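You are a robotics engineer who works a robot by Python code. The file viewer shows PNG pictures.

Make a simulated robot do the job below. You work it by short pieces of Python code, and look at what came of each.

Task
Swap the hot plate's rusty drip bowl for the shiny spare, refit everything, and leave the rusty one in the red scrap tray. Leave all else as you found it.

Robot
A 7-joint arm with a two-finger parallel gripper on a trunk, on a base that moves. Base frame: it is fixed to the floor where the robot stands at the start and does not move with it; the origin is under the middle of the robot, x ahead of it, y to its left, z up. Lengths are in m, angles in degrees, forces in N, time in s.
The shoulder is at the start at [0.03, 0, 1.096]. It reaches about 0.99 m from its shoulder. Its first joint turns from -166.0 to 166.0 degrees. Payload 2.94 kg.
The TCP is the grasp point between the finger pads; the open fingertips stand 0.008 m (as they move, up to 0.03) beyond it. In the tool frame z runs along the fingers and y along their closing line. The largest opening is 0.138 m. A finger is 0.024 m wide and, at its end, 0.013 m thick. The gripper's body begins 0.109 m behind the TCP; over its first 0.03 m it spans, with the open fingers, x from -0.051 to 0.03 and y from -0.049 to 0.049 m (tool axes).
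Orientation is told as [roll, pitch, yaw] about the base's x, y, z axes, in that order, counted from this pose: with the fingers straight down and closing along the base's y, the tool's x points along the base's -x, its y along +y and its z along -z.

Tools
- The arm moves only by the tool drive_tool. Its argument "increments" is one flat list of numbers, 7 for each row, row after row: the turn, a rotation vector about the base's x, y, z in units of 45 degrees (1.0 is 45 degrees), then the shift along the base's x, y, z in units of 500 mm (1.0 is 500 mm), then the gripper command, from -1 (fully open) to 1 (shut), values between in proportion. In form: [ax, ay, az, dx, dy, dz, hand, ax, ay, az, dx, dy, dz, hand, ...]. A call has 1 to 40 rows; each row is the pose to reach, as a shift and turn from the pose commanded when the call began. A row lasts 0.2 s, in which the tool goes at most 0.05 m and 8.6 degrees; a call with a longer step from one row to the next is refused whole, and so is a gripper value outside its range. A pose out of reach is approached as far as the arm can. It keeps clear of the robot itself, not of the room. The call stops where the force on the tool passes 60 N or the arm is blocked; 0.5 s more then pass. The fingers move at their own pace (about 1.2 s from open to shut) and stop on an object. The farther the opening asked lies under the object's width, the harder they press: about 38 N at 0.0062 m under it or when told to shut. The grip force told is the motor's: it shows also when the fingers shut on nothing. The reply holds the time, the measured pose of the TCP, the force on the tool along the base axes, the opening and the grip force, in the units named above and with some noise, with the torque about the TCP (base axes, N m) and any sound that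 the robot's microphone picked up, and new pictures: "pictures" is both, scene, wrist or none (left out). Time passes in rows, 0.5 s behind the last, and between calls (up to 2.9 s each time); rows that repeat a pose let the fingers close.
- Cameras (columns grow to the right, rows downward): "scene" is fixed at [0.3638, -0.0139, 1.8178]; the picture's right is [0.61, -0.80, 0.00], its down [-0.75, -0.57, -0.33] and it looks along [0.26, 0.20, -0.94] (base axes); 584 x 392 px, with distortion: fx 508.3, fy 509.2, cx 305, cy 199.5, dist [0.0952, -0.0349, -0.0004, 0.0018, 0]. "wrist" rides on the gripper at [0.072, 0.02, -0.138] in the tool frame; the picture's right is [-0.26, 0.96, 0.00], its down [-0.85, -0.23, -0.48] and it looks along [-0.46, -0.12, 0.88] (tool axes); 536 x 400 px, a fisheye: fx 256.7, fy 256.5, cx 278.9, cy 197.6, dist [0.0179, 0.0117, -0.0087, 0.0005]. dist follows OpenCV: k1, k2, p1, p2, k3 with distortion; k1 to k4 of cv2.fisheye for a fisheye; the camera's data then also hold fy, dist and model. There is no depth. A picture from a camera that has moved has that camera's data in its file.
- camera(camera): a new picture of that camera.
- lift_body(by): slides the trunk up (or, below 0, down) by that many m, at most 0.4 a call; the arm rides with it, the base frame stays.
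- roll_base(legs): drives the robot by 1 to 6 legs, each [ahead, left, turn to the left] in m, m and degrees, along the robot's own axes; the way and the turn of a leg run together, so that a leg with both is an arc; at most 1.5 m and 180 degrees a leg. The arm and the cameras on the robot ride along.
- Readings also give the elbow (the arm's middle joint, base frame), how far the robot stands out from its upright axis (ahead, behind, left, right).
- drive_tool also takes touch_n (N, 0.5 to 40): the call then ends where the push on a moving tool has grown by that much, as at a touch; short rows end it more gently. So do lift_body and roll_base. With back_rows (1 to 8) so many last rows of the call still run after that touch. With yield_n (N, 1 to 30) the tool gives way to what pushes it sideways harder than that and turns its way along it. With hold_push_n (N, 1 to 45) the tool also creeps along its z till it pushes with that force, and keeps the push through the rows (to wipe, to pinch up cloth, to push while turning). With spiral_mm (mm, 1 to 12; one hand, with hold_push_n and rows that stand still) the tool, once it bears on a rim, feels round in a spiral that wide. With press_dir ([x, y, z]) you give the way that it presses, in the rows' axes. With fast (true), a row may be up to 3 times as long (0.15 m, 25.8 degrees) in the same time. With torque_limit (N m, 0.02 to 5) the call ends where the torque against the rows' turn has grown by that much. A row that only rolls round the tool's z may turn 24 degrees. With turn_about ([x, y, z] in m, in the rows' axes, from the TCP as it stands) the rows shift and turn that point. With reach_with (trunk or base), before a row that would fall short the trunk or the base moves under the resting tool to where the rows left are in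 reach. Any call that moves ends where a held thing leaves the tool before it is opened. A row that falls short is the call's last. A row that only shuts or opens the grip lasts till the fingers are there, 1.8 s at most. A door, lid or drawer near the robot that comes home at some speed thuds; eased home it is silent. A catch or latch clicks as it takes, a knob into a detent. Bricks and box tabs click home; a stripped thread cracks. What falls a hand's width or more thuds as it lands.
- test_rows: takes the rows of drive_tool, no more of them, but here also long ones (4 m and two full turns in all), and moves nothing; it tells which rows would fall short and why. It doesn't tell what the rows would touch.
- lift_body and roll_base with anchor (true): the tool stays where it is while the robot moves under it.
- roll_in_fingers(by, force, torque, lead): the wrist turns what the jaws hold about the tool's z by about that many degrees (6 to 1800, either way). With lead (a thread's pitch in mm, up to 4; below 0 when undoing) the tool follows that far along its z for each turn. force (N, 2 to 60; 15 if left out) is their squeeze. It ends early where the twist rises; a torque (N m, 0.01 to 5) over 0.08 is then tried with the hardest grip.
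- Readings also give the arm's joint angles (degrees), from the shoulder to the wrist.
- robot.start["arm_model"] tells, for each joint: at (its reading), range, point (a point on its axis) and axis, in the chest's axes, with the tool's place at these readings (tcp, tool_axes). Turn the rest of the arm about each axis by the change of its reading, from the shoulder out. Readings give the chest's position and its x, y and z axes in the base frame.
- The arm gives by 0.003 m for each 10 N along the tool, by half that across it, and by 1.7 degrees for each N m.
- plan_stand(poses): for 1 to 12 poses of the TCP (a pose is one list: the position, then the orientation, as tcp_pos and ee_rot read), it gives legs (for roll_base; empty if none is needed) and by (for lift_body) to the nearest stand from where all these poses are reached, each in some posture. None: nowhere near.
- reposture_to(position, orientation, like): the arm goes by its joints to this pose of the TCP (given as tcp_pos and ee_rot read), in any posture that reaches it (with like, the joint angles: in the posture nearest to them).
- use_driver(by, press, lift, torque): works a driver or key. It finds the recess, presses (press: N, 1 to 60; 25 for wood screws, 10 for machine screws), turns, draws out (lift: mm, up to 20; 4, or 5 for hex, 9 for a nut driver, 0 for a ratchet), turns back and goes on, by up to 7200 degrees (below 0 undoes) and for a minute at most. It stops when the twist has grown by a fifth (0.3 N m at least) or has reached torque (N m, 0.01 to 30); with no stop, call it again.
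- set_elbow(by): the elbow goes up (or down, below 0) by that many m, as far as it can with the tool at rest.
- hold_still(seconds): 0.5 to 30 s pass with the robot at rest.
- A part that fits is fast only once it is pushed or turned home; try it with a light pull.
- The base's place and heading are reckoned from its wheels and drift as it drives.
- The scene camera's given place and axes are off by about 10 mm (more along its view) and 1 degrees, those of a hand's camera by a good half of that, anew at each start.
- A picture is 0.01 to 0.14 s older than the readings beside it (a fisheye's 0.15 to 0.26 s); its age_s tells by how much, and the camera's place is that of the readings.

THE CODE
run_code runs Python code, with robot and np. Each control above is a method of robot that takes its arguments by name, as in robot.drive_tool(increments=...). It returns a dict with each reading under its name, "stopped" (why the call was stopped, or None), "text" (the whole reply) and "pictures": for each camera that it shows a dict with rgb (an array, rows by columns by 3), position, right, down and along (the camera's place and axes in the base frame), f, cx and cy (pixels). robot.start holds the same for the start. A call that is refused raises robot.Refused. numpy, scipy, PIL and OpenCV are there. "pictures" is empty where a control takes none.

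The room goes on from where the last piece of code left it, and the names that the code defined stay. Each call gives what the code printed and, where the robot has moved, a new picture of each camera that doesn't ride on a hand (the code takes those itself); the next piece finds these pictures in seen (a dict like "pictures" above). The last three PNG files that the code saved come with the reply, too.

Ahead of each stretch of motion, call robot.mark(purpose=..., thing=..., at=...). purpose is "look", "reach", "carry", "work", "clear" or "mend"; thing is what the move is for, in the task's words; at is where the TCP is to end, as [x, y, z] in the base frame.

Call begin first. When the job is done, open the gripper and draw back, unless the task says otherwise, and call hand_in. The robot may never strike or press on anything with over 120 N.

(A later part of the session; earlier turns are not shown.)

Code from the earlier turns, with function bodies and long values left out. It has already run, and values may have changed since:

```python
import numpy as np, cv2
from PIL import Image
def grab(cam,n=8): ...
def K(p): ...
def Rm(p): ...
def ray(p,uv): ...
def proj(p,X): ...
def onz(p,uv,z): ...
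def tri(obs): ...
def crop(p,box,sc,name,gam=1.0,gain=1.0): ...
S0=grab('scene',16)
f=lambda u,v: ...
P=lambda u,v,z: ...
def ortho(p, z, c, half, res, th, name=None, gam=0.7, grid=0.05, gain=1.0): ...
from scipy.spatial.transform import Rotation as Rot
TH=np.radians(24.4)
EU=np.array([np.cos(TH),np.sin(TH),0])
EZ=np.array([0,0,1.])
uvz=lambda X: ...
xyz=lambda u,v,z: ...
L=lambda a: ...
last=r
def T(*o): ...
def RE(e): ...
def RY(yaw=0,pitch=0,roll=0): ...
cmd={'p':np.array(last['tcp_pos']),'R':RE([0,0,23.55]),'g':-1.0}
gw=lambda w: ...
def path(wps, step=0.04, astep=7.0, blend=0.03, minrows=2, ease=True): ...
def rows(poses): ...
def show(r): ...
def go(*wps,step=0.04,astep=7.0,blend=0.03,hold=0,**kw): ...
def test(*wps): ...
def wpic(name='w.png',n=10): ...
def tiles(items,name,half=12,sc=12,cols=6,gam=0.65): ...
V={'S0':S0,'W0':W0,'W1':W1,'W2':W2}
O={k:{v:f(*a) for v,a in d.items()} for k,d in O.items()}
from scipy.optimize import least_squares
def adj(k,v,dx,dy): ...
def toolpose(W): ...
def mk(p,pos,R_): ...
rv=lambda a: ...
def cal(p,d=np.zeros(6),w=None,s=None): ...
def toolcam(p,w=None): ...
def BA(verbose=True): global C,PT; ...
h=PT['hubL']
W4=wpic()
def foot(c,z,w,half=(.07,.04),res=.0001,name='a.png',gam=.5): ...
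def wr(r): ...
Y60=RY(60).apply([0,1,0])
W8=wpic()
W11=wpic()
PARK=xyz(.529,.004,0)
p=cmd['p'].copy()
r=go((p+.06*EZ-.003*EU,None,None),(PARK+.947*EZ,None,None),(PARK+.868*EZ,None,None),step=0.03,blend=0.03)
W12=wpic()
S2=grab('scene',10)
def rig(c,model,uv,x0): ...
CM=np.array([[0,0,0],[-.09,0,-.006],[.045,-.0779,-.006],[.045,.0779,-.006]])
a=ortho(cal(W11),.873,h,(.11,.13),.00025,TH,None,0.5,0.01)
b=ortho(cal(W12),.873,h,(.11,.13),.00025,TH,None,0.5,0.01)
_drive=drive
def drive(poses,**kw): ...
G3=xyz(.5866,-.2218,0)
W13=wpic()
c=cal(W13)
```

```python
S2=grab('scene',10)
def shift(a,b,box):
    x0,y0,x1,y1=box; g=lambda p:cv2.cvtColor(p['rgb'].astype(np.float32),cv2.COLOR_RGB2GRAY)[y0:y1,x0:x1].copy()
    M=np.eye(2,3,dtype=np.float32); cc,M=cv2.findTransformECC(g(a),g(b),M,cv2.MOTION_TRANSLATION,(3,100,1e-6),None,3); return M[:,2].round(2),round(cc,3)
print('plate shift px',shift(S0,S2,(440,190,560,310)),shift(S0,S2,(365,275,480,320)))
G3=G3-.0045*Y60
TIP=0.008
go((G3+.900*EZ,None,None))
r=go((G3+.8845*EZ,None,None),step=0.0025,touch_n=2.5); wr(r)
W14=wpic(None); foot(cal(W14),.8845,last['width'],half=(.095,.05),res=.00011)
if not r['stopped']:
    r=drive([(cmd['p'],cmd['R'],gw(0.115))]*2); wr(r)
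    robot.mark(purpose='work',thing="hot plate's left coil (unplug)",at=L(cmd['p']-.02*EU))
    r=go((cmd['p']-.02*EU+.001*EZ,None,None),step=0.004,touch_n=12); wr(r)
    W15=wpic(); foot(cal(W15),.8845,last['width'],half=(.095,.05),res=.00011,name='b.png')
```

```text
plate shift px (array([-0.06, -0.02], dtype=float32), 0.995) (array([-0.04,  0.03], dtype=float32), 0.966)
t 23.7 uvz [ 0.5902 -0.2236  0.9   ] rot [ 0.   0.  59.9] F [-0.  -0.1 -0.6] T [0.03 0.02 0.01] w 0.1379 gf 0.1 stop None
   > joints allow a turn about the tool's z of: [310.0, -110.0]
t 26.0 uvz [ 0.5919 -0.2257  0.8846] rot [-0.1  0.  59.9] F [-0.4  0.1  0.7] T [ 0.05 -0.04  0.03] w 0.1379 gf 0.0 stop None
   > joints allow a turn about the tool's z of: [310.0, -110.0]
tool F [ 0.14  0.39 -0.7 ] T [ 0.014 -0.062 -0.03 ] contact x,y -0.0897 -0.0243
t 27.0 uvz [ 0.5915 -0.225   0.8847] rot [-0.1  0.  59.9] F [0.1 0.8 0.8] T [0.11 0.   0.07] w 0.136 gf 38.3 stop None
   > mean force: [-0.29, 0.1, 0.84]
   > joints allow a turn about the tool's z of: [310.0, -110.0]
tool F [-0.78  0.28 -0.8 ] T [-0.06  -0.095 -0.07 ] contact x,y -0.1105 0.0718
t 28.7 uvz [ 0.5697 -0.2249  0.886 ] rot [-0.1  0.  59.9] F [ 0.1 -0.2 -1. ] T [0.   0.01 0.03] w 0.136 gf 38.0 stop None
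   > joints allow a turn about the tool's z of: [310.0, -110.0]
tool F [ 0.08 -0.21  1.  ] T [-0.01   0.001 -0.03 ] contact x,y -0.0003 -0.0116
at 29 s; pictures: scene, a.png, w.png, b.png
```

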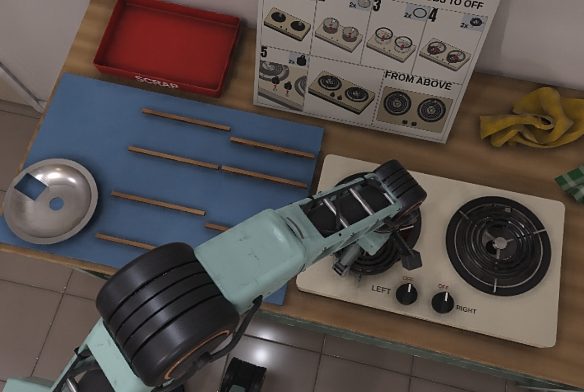

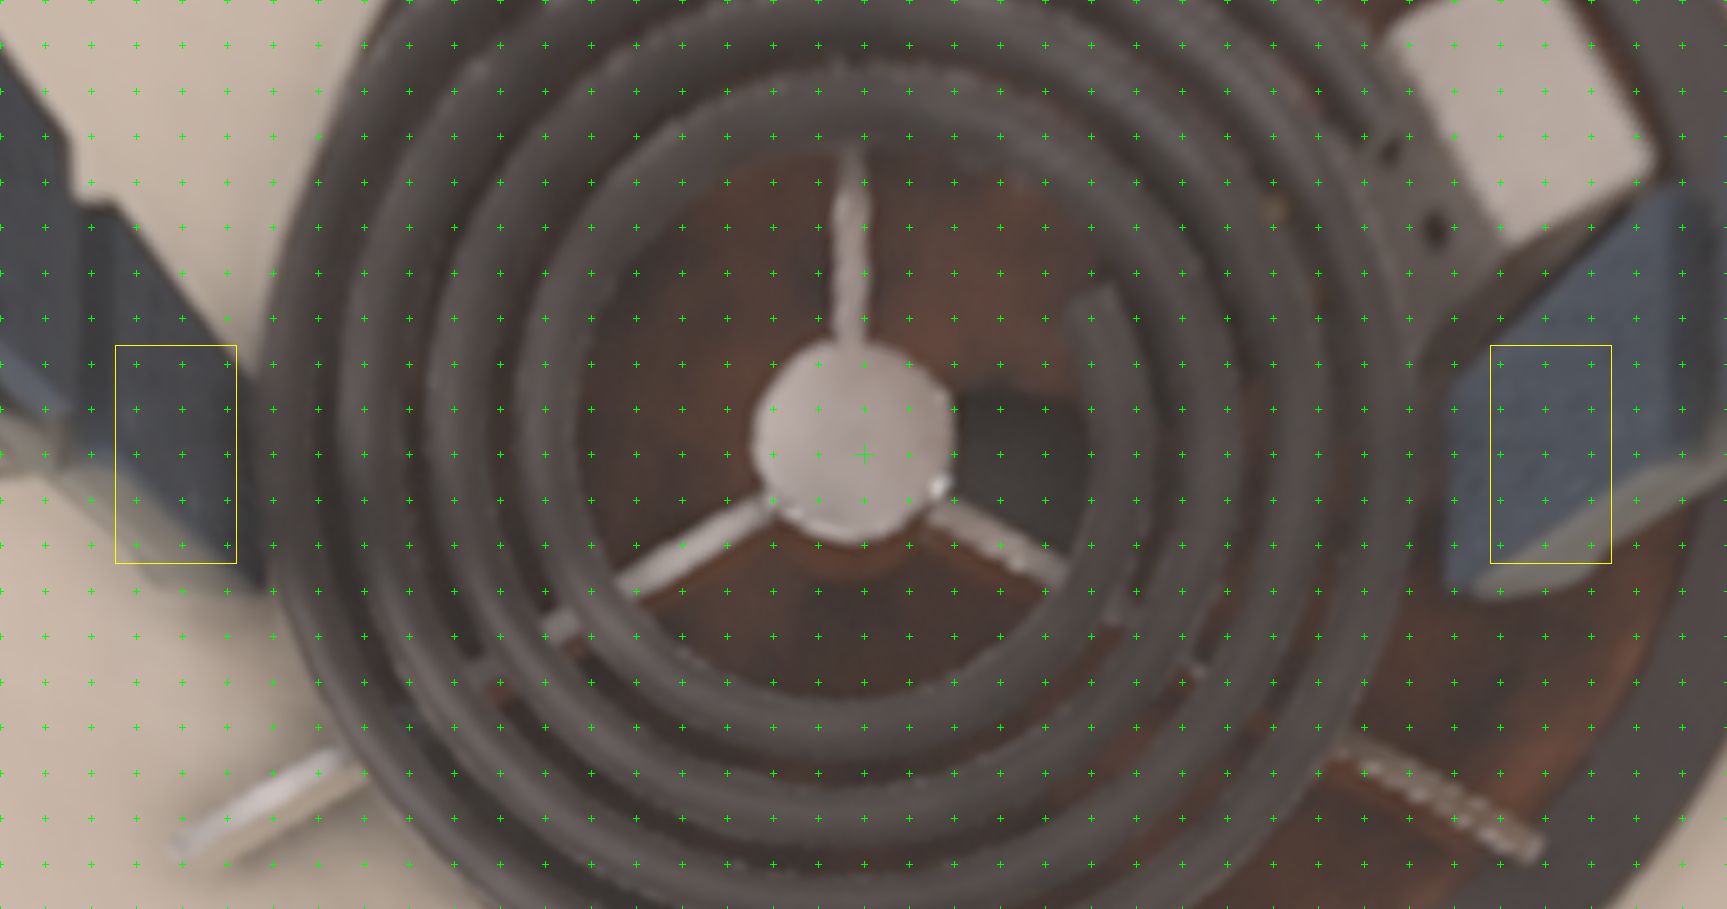

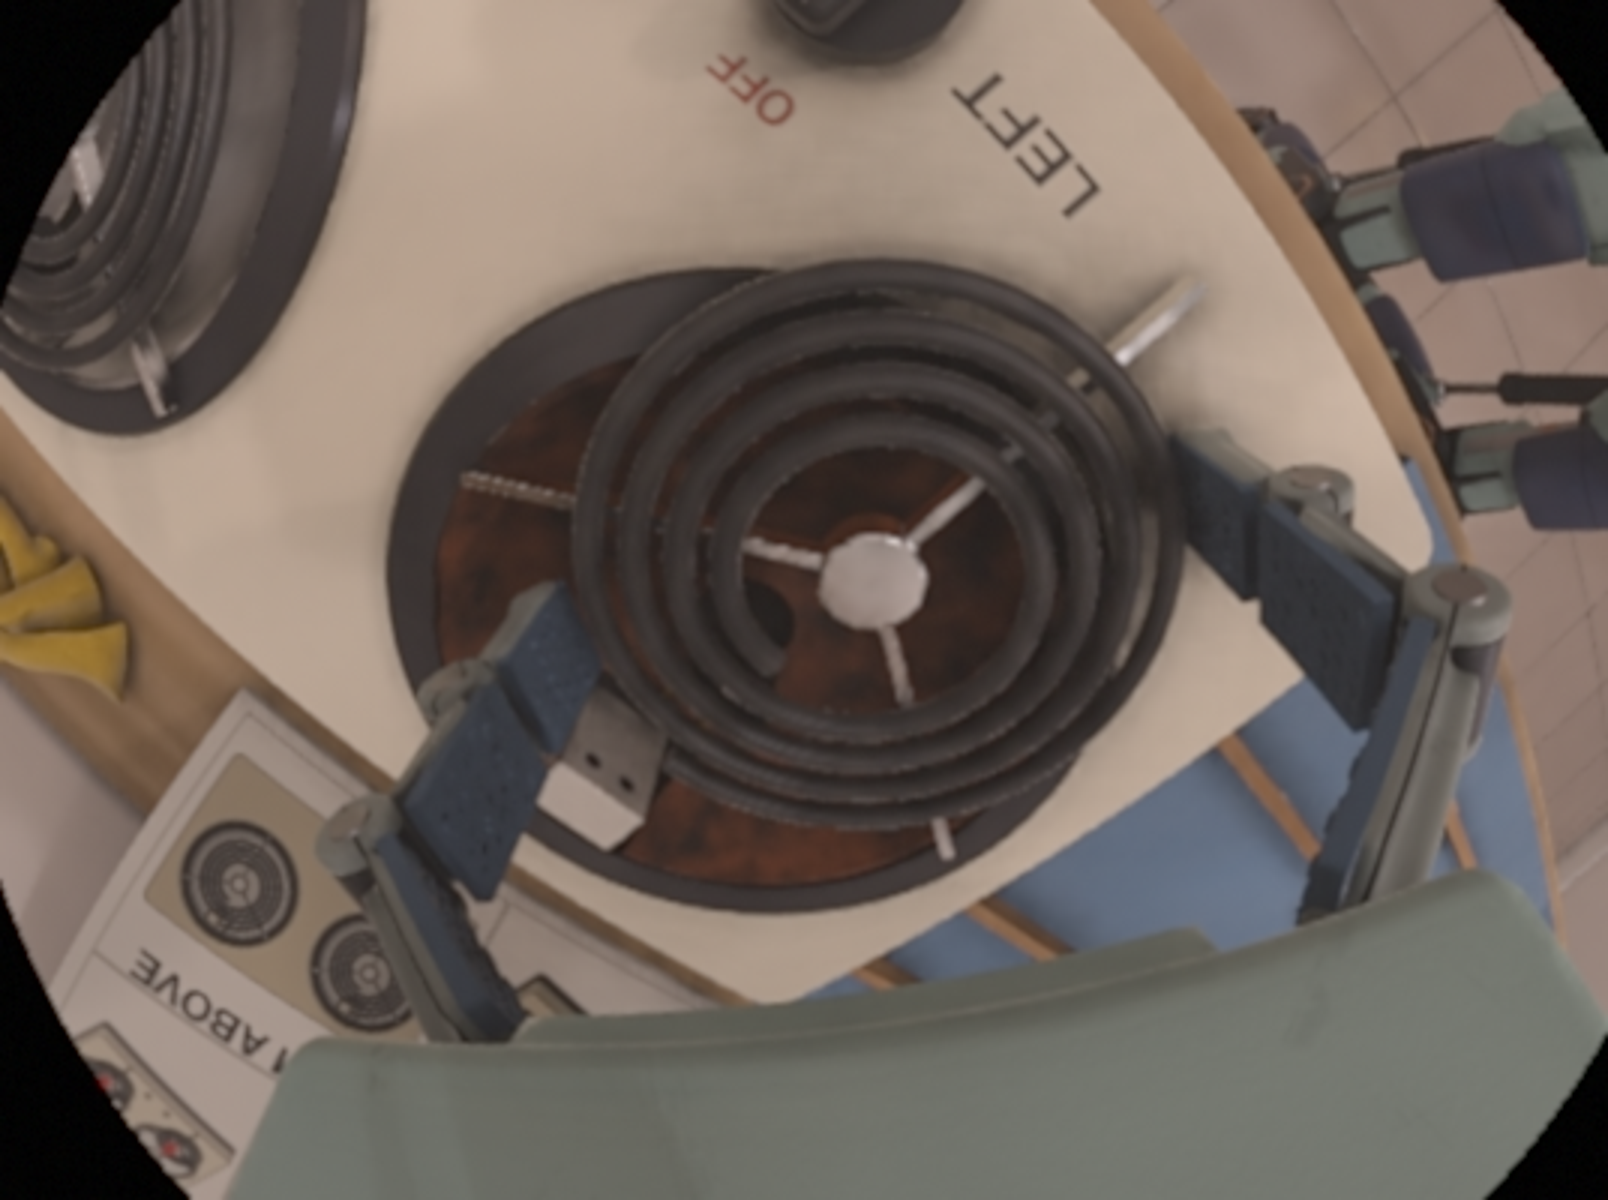

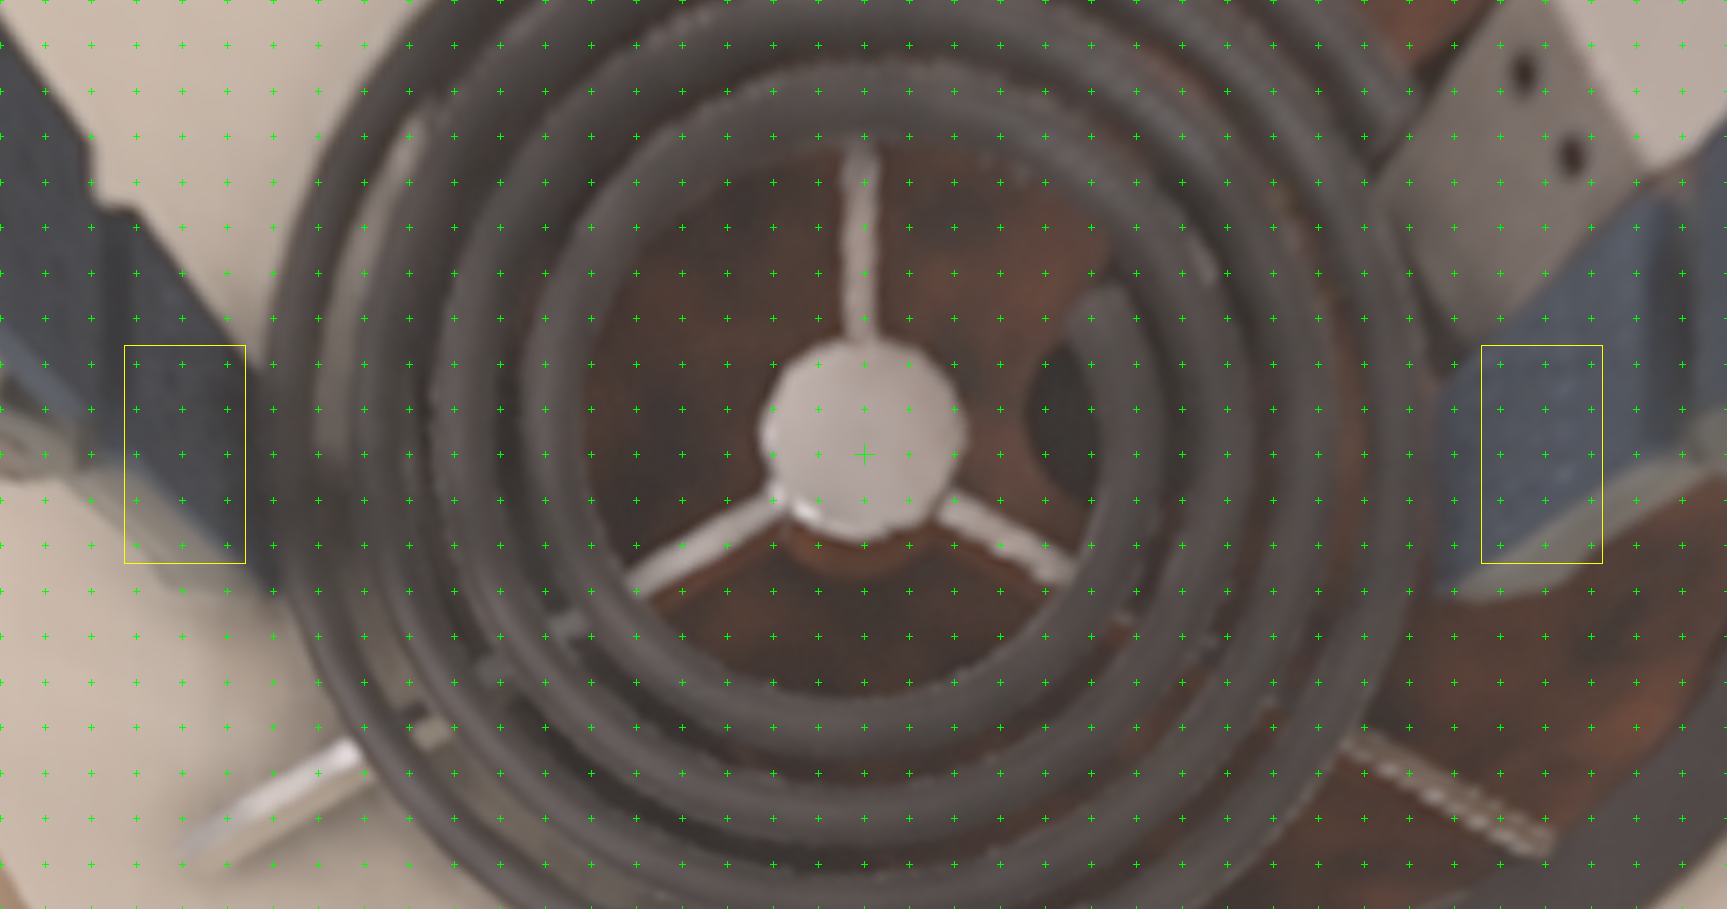

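```python
COIL_OUT=cmd['p'].copy(); print(uvz(COIL_OUT))
robot.mark(purpose='carry',thing="hot plate's left coil",at=L(PARK+.835*EZ))
r=go((cmd['p']+.04*EZ,None,None),step=0.005,touch_n=5); wr(r)
W16=wpic()
```

```text
[ 0.5705 -0.224   0.8855]
t 31.1 uvz [ 0.5707 -0.2252  0.9254] rot [-0.1  0.  59.9] F [ 0.9 -0.4 -1.2] T [-0.    0.01  0.  ] w 0.136 gf 37.5 stop None
   > joints allow a turn about the tool's z of: [310.0, -110.0]
tool F [-0.1  -0.99  1.2 ] T [-0.009  0.011 -0.   ] contact x,y -0.0098 -0.0141
at 31 s; pictures: scene, w.png
```

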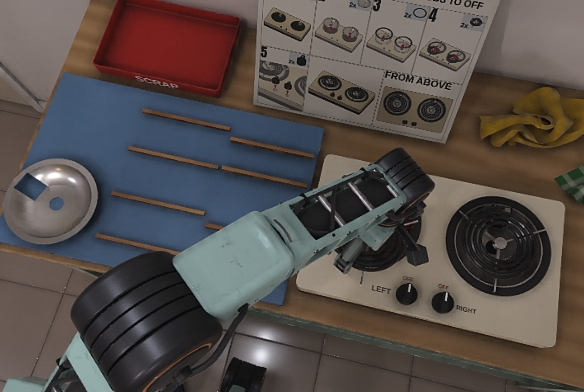

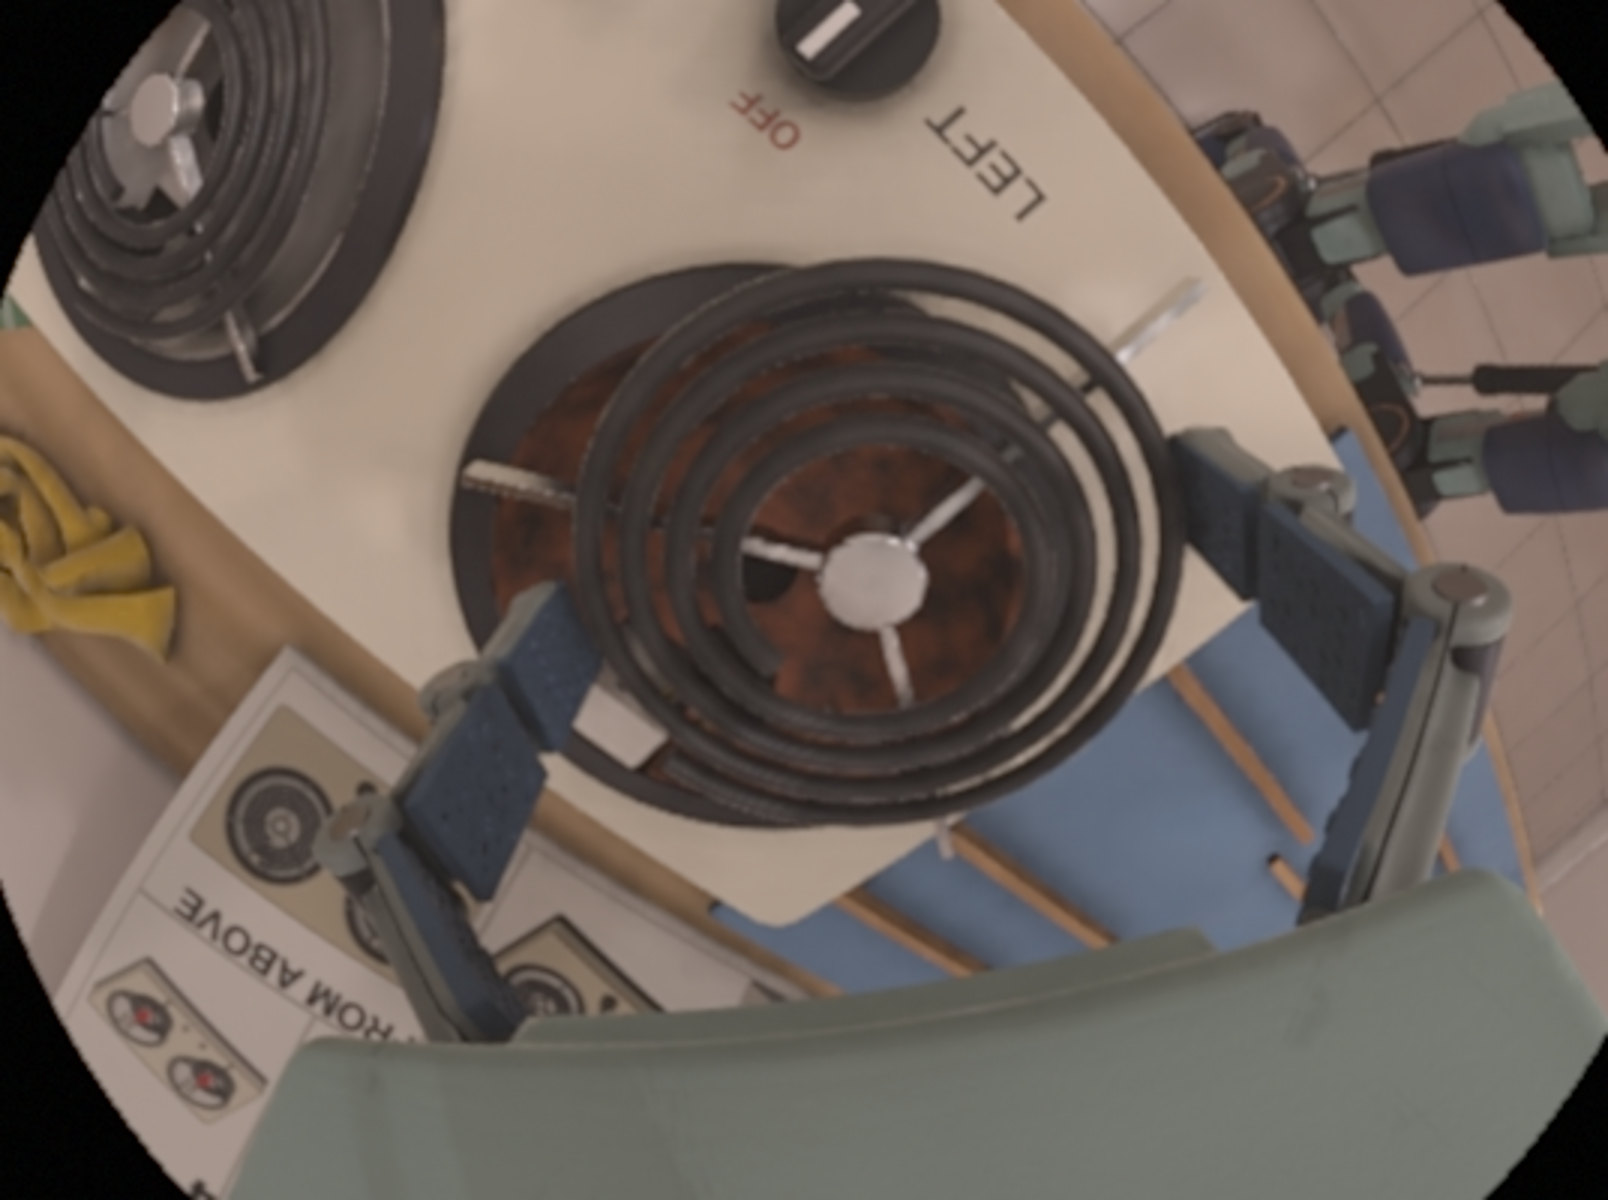

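```python
PARK=xyz(.527,.004,0)
r=go((xyz(.56,-.17,.937),None,None),(PARK+.937*EZ,None,None),(PARK+.858*EZ,None,None),step=0.025,blend=0.025); wr(r)
W17=wpic(); c=cal(W17); print(uvz(c['tool'][0]))
ortho(c,.8225,PARK,(.12,.12),.0002,TH,'a.png',0.6,0.01);
S2=grab('scene',10); crop(S2,(312,160,432,280),9,'b.png',0.55)
```

```text
t 34.5 uvz [0.5262 0.0034 0.8574] rot [-0.1  0.  59.9] F [-0.6  0.2 -1.7] T [0.   0.03 0.01] w 0.136 gf 37.8 stop None
   > joints allow a turn about the tool's z of: [300.0, -150.0]
tool F [0.16 0.59 1.7 ] T [-0.029  0.013 -0.01 ] contact x,y -0.0069 -0.0142
[0.527  0.0042 0.8575]
at 34 s; pictures: scene, w.png, a.png, b.png
```

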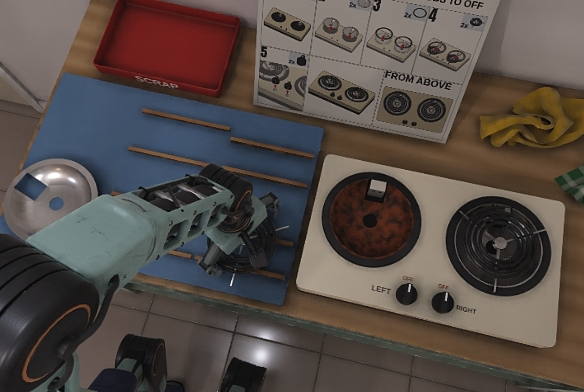

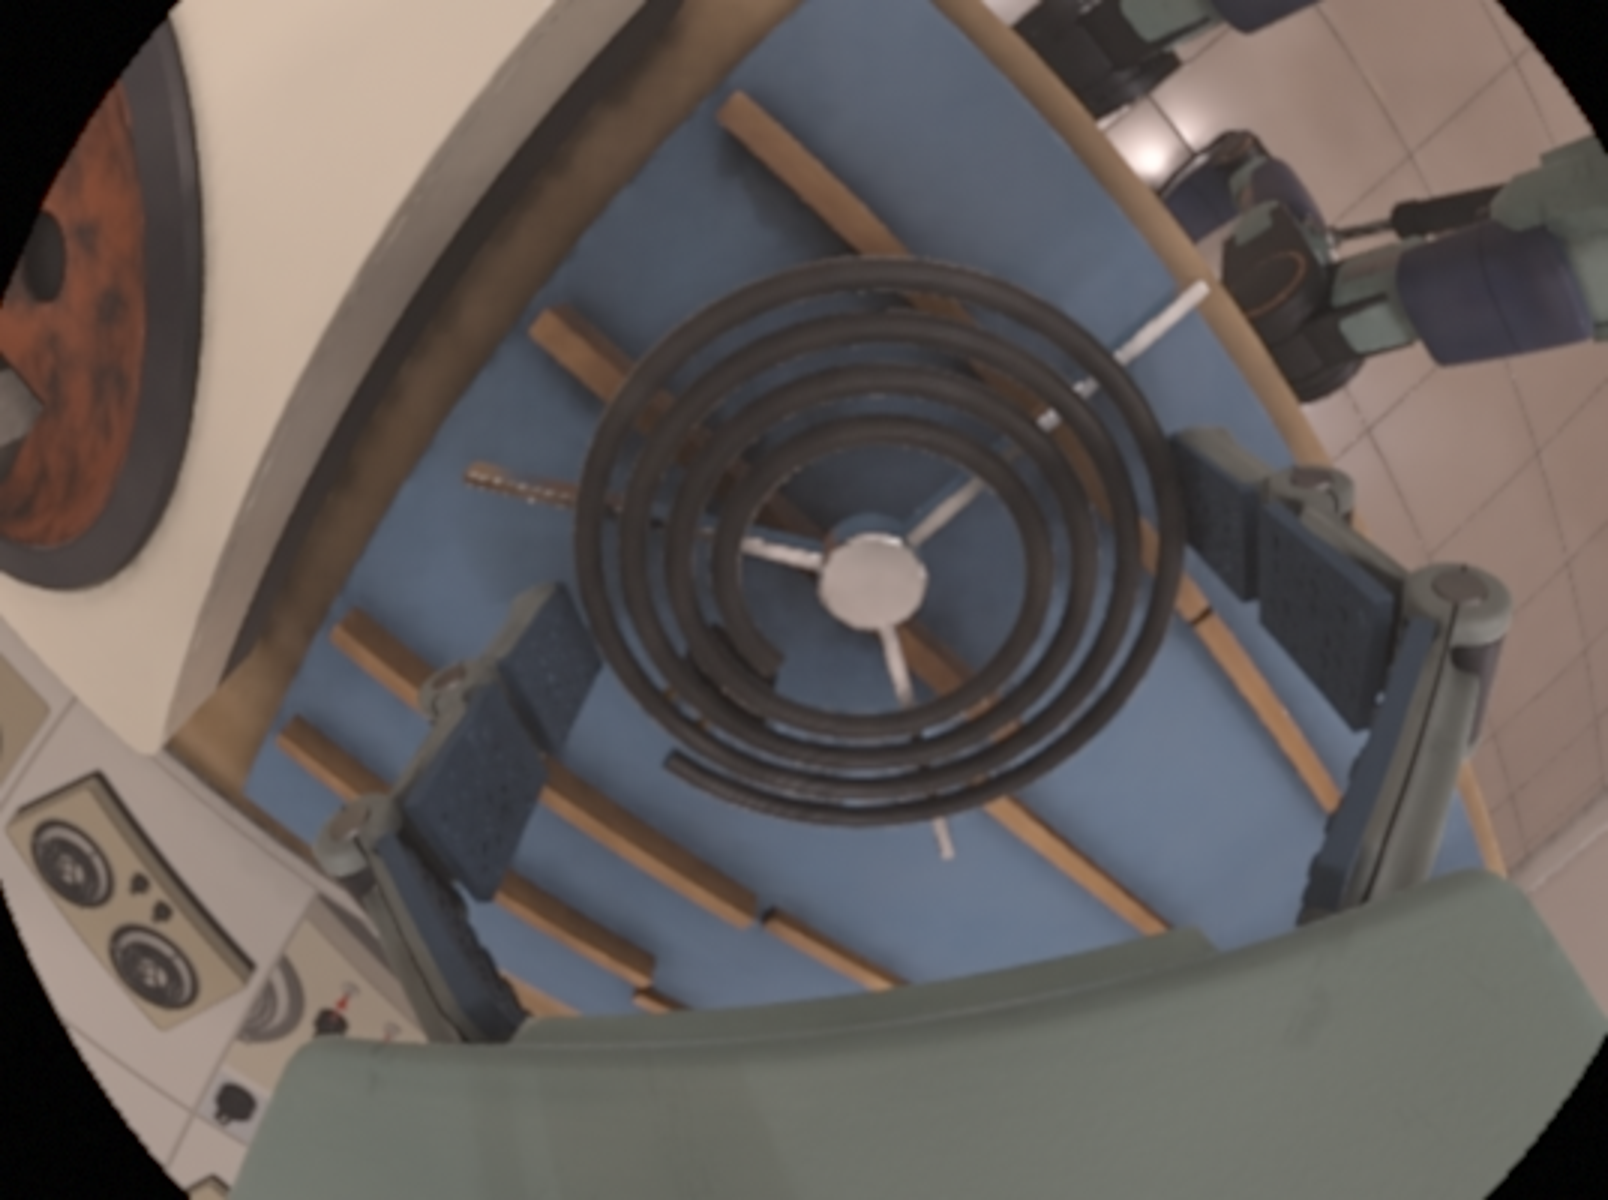

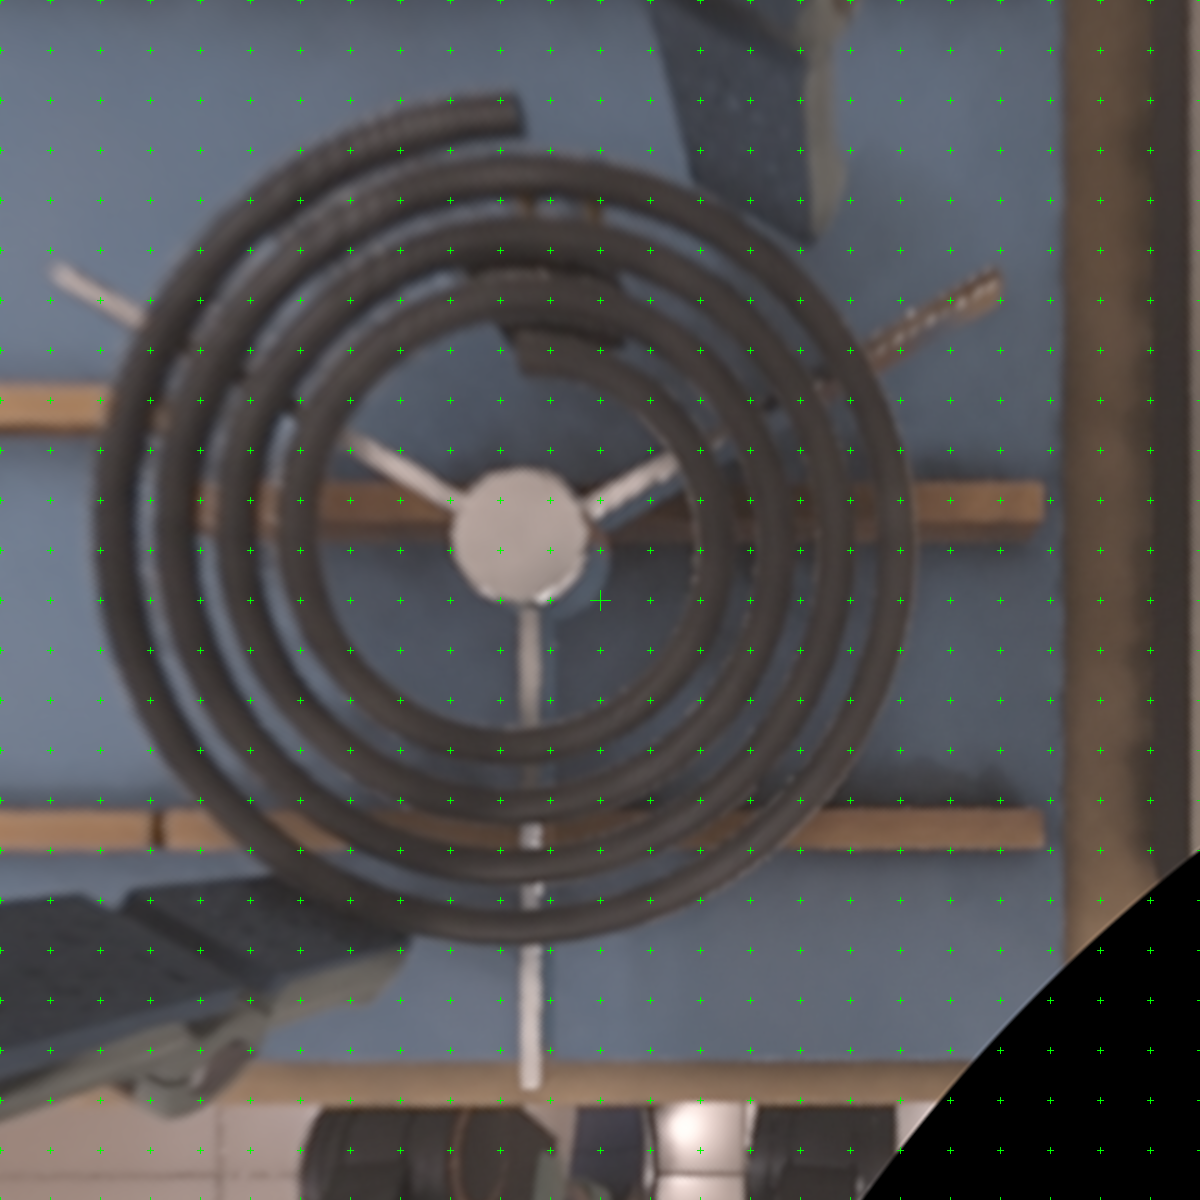

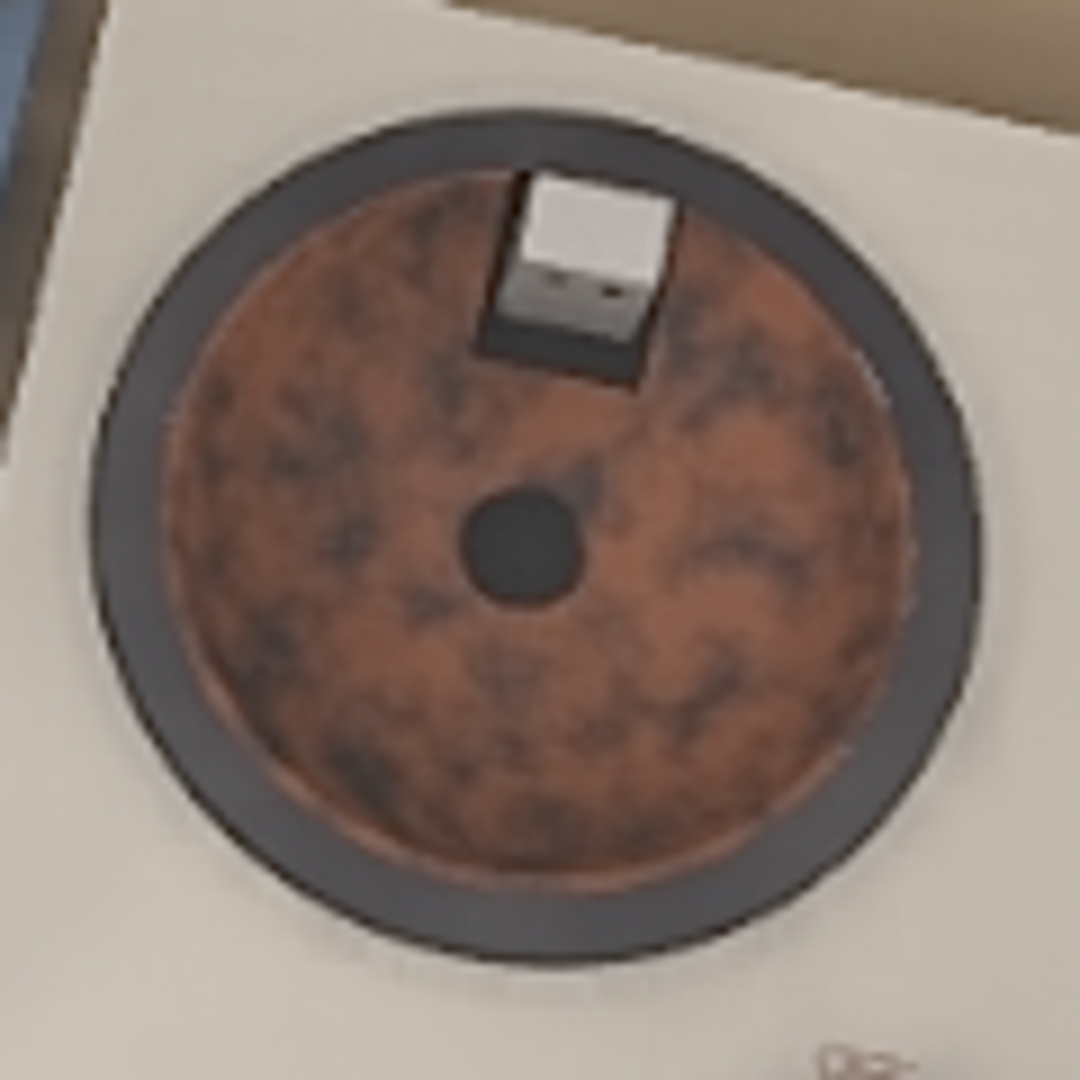

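```python
ps=path([(PARK+.840*EZ,None,None)],step=0.005,ease=False)+[(PARK+z*EZ,cmd['R'],cmd['g']) for z in np.arange(.838,.8255,-.002)]
r=drive(ps,touch_n=2.5); wr(r)
W18=wpic(); c=cal(W18); print(uvz(c['tool'][0]))
```

```text
t 36.9 uvz [0.5271 0.0032 0.8321] rot [-0.1  0.  59.9] F [ 0.2 -0.2 -1.7] T [-0.01 -0.   -0.01] w 0.136 gf 38.1 stop stopped in row 10: the force on the tool changed by as much as was asked; the commanded pose now lies on the row's line, as far along as the tool got
   > joints allow a turn about the tool's z of: [310.0, -150.0]
   > stopped in row 10: the force on the tool changed by as much as was asked; the commanded pose now lies on the row's line, as far along as the tool got
tool F [ 0.07 -0.31  1.7 ] T [0.011 0.009 0.01 ] contact x,y -0.0049 0.005
[0.5276 0.0045 0.8325]
at 37 s; pictures: scene, w.png
```

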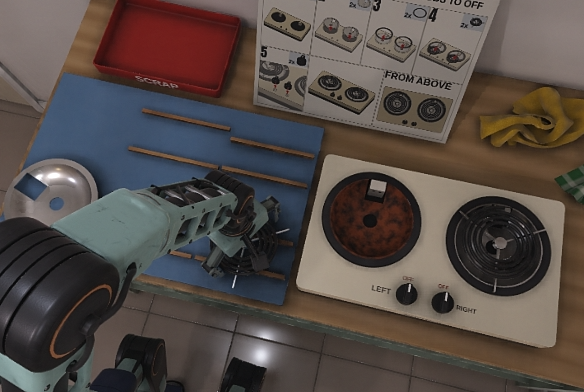

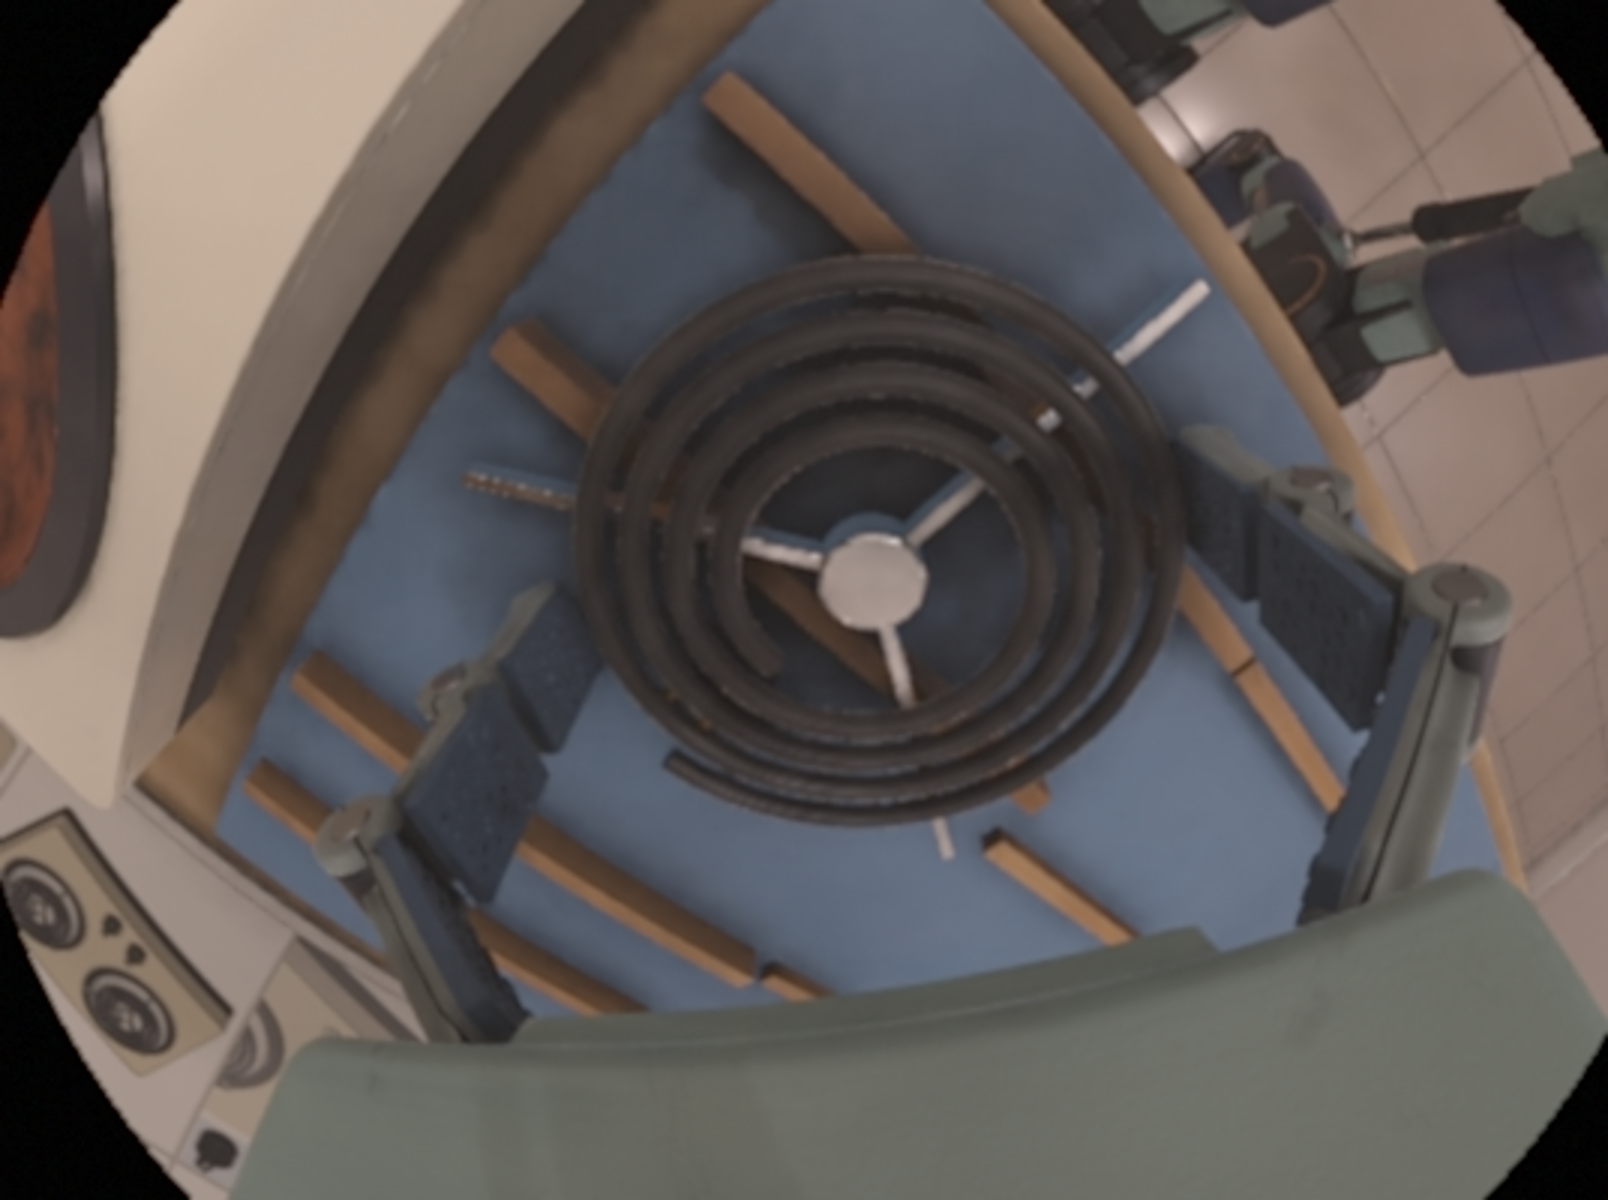

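```python
COIL_PARK=cmd['p'].copy(); print(uvz(COIL_PARK))
V.update({'W4':W4,'W8':W8,'W13':W13,'W15':W15,'W16':W16,'W17':W17,'W18':W18})
new={'W4':{'offL':(453,99),'offR':(264,90),'spF':(766,188),'hubR':(57,399),'c1L':(1501,524),'r1R':(1477,570),'cardB':(468,952),'mat1':(1253,48)},
'W8':{'hubL':(869,545),'spF':(1176,270),'cardB':(278,812)},
'W13':{'offL':(801,46),'cardB':(263,836),'skFL':(682,741),'skBL':(642,777),'skFR':(603,682),'hR':(631,685)},
'W15':{'offL':(751,90),'cardB':(240,884),'skFL':(644,820),'skBL':(609,850),'skFR':(558,760),'hR':(593,762),'hL':(627,784)},
'W16':{'offL':(766,120),'cardB':(281,826),'knobL':(828,29),'hubR':(153,108),'skFL':(669,735),'skBL':(634,769),'skFR':(596,683)},
'W17':{'c1R':(538,318),'c2R':(727,102),'c3R':(338,628),'c4R':(283,735),'cardA':(153,967),'cardB':(71,864)},
'W18':{'c1R':(501,341),'c2R':(714,85),'c3R':(299,675),'c4R':(250,779),'cardA':(129,1012),'cardB':(40,904),'c1L':(1043,806),'r1R':(991,846)}}
for v,d in new.items():
    for k,a in d.items(): O.setdefault(k,{})[v]=f(*a)
g9=lambda x,y:(312+(x+.5)/9-.5,160+(y+.5)/9-.5)
for k,a in {'skFL':(520,255),'skBL':(536,174),'skFR':(658,284),'hR':(612,291),'hL':(556,279)}.items(): O[k]['S0']=g9(*a)
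BA()
crop(W17,(0,0,90,215),6,'a.png',0.55); crop(W18,(0,20,70,225),6,'b.png',0.55)
```

```text
[0.527  0.004  0.8321]
rms 25.28879946078444 w [-0.0024 -0.0077 -0.0008] [ 0.26  0.15 -0.23] s [-0.0188 -0.0056 -0.029 ] [-0.19 -0.4   0.23] tip [0.008 0.032]
finger res [[0.2, 0.0], [0.3, 0.8], [-0.7, 0.0], [-0.4, 0.2], [0.6, -0.6], [-1.2, -0.1], [0.0, 1.3]]
W0 [ 0.0012 -0.0037  0.0002] [-0.01 -0.02 -0.04]
W1 [ 0.0001  0.0022 -0.0001] [ 0.02 -0.39  0.33]
W2 [-0.0005  0.0003 -0.0003] [0.02 0.04 0.09]
W3 [-0.      0.0004 -0.0011] [ 0.09 -0.02 -0.03]
W4 [-0.0001  0.0004 -0.0008] [ 0.03 -0.04  0.09]
W8 [-0.0006 -0.0004  0.0004] [ 0.   -0.    0.12]
W13 [ 0.     -0.0003  0.0017] [-0.01  0.04 -0.06]
W15 [ 0.002  -0.0008 -0.0013] [-0.04  0.17  0.04]
W16 [ 0.0002 -0.0005 -0.002 ] [-0.01  0.09 -0.04]
W17 [0.0001 0.0008 0.006 ] [-0.09 -0.05 -1.63]
W18 [-0.0004 -0.0015  0.0035] [-0.27 -0.43 -1.  ]
hubL [ 0.6209 -0.2238  0.8833] [0.0006 0.0005 0.0014] [0.2, 0.9, 0.1, 0.3, 0.1]
hubR [ 0.6208 -0.4573  0.883 ] [0.0011 0.0011 0.0014] [0.2, 0.3, 0.1, 0.4, 0.1, 0.8, 0.5]
knobL [ 0.4995 -0.3084  0.8987] [0.0006 0.0006 0.0013] [0.8, 0.2, 0.0, 0.2, 0.1, 0.1]
knobR [ 0.4994 -0.3722  0.8985] [0.0008 0.0008 0.0013] [0.8, 0.1, 0.4, 0.1, 0.3]
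mat1 [ 0.4291 -0.0927  0.807 ] [0.0007 0.0008 0.0018] [0.3, 0.5, 0.1, 0.1]
c1R [ 0.5461 -0.0862  0.8217] [0.0005 0.0007 0.0017] [0.6, 0.1, 0.5, 0.4, 0.4]
c1L [0.5468 0.0929 0.8225] [0.0008 0.0013 0.0017] [0.5, 0.0, 0.1, 0.3, 0.5, 0.9]
c2R [ 0.4783 -0.0852  0.8215] [0.0006 0.0007 0.0017] [1.0, 0.5, 1.1, 1.2, 0.5]
c3R [ 0.6702 -0.0873  0.8218] [0.0009 0.0009 0.0017] [1.5, 0.9, 0.8, 1.5, 0.4]
c4R [ 0.736  -0.0881  0.8218] [0.0012 0.0011 0.0017] [2.3, 1.8, 0.9, 1.7, 0.6]
c4L [0.7378 0.0941 0.8215] [0.0012 0.0016 0.0017] [0.7, 0.4, 0.6, 0.5]
r1R [0.5698 0.0995 0.8181] [0.0008 0.0016 0.002 ] [0.9, 0.8, 0.5, 0.3, 0.8]
r1L [0.5686 0.2938 0.8182] [0.0013 0.0024 0.0021] [0.2, 0.2]
r2L [0.4792 0.2931 0.8182] [0.0014 0.0023 0.0021] [0.5, 0.4]
hole [0.5237 0.3916 0.8129] [0.0017 0.0035 0.0034] [0.2, 0.2]
spF [ 0.5302 -0.2233  0.8788] [0.0005 0.0005 0.0014] [0.5, 0.6, 0.1, 0.1, 0.3, 0.3]
spFR [ 0.5308 -0.4571  0.8786] [0.001  0.0011 0.0014] [0.1, 1.8, 0.3, 0.2]
offL [ 0.5213 -0.3079  0.8692] [0.0006 0.0006 0.0014] [0.6, 0.6, 0.2, 0.0, 0.4, 0.3, 0.2, 0.2]
offR [ 0.521  -0.3714  0.8694] [0.0008 0.0009 0.0015] [0.2, 0.4, 0.5, 0.2, 0.2]
cardA [ 1.1106 -0.2178  0.6863] [0.0072 0.0035 0.0054] [45.6, 32.1, 12.3, 61.9, 72.7]
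cardB [ 0.8881 -0.3004  0.8524] [0.0051 0.0022 0.0037] [2.9, 3.2, 2.3, 2.0, 0.1, 0.3, 0.5, 0.2, 84.7, 90.5]
skFL [ 0.6753 -0.2083  0.8696] [0.0011 0.0012 0.0021] [0.3, 0.4, 0.4, 0.6]
skBL [ 0.6957 -0.2077  0.8693] [0.0011 0.0011 0.0019] [0.3, 0.5, 0.4, 0.3]
skFR [ 0.6764 -0.2377  0.8686] [0.0012 0.001  0.0021] [0.9, 0.7, 0.3, 0.4]
hR [ 0.6752 -0.2292  0.8625] [0.0012 0.001  0.0021] [0.1, 0.2, 0.3]
hL [ 0.6756 -0.2169  0.8615] [0.0011 0.0011 0.0021] [0.1, 0.3]
at 37 s; pictures: a.png, b.png
```

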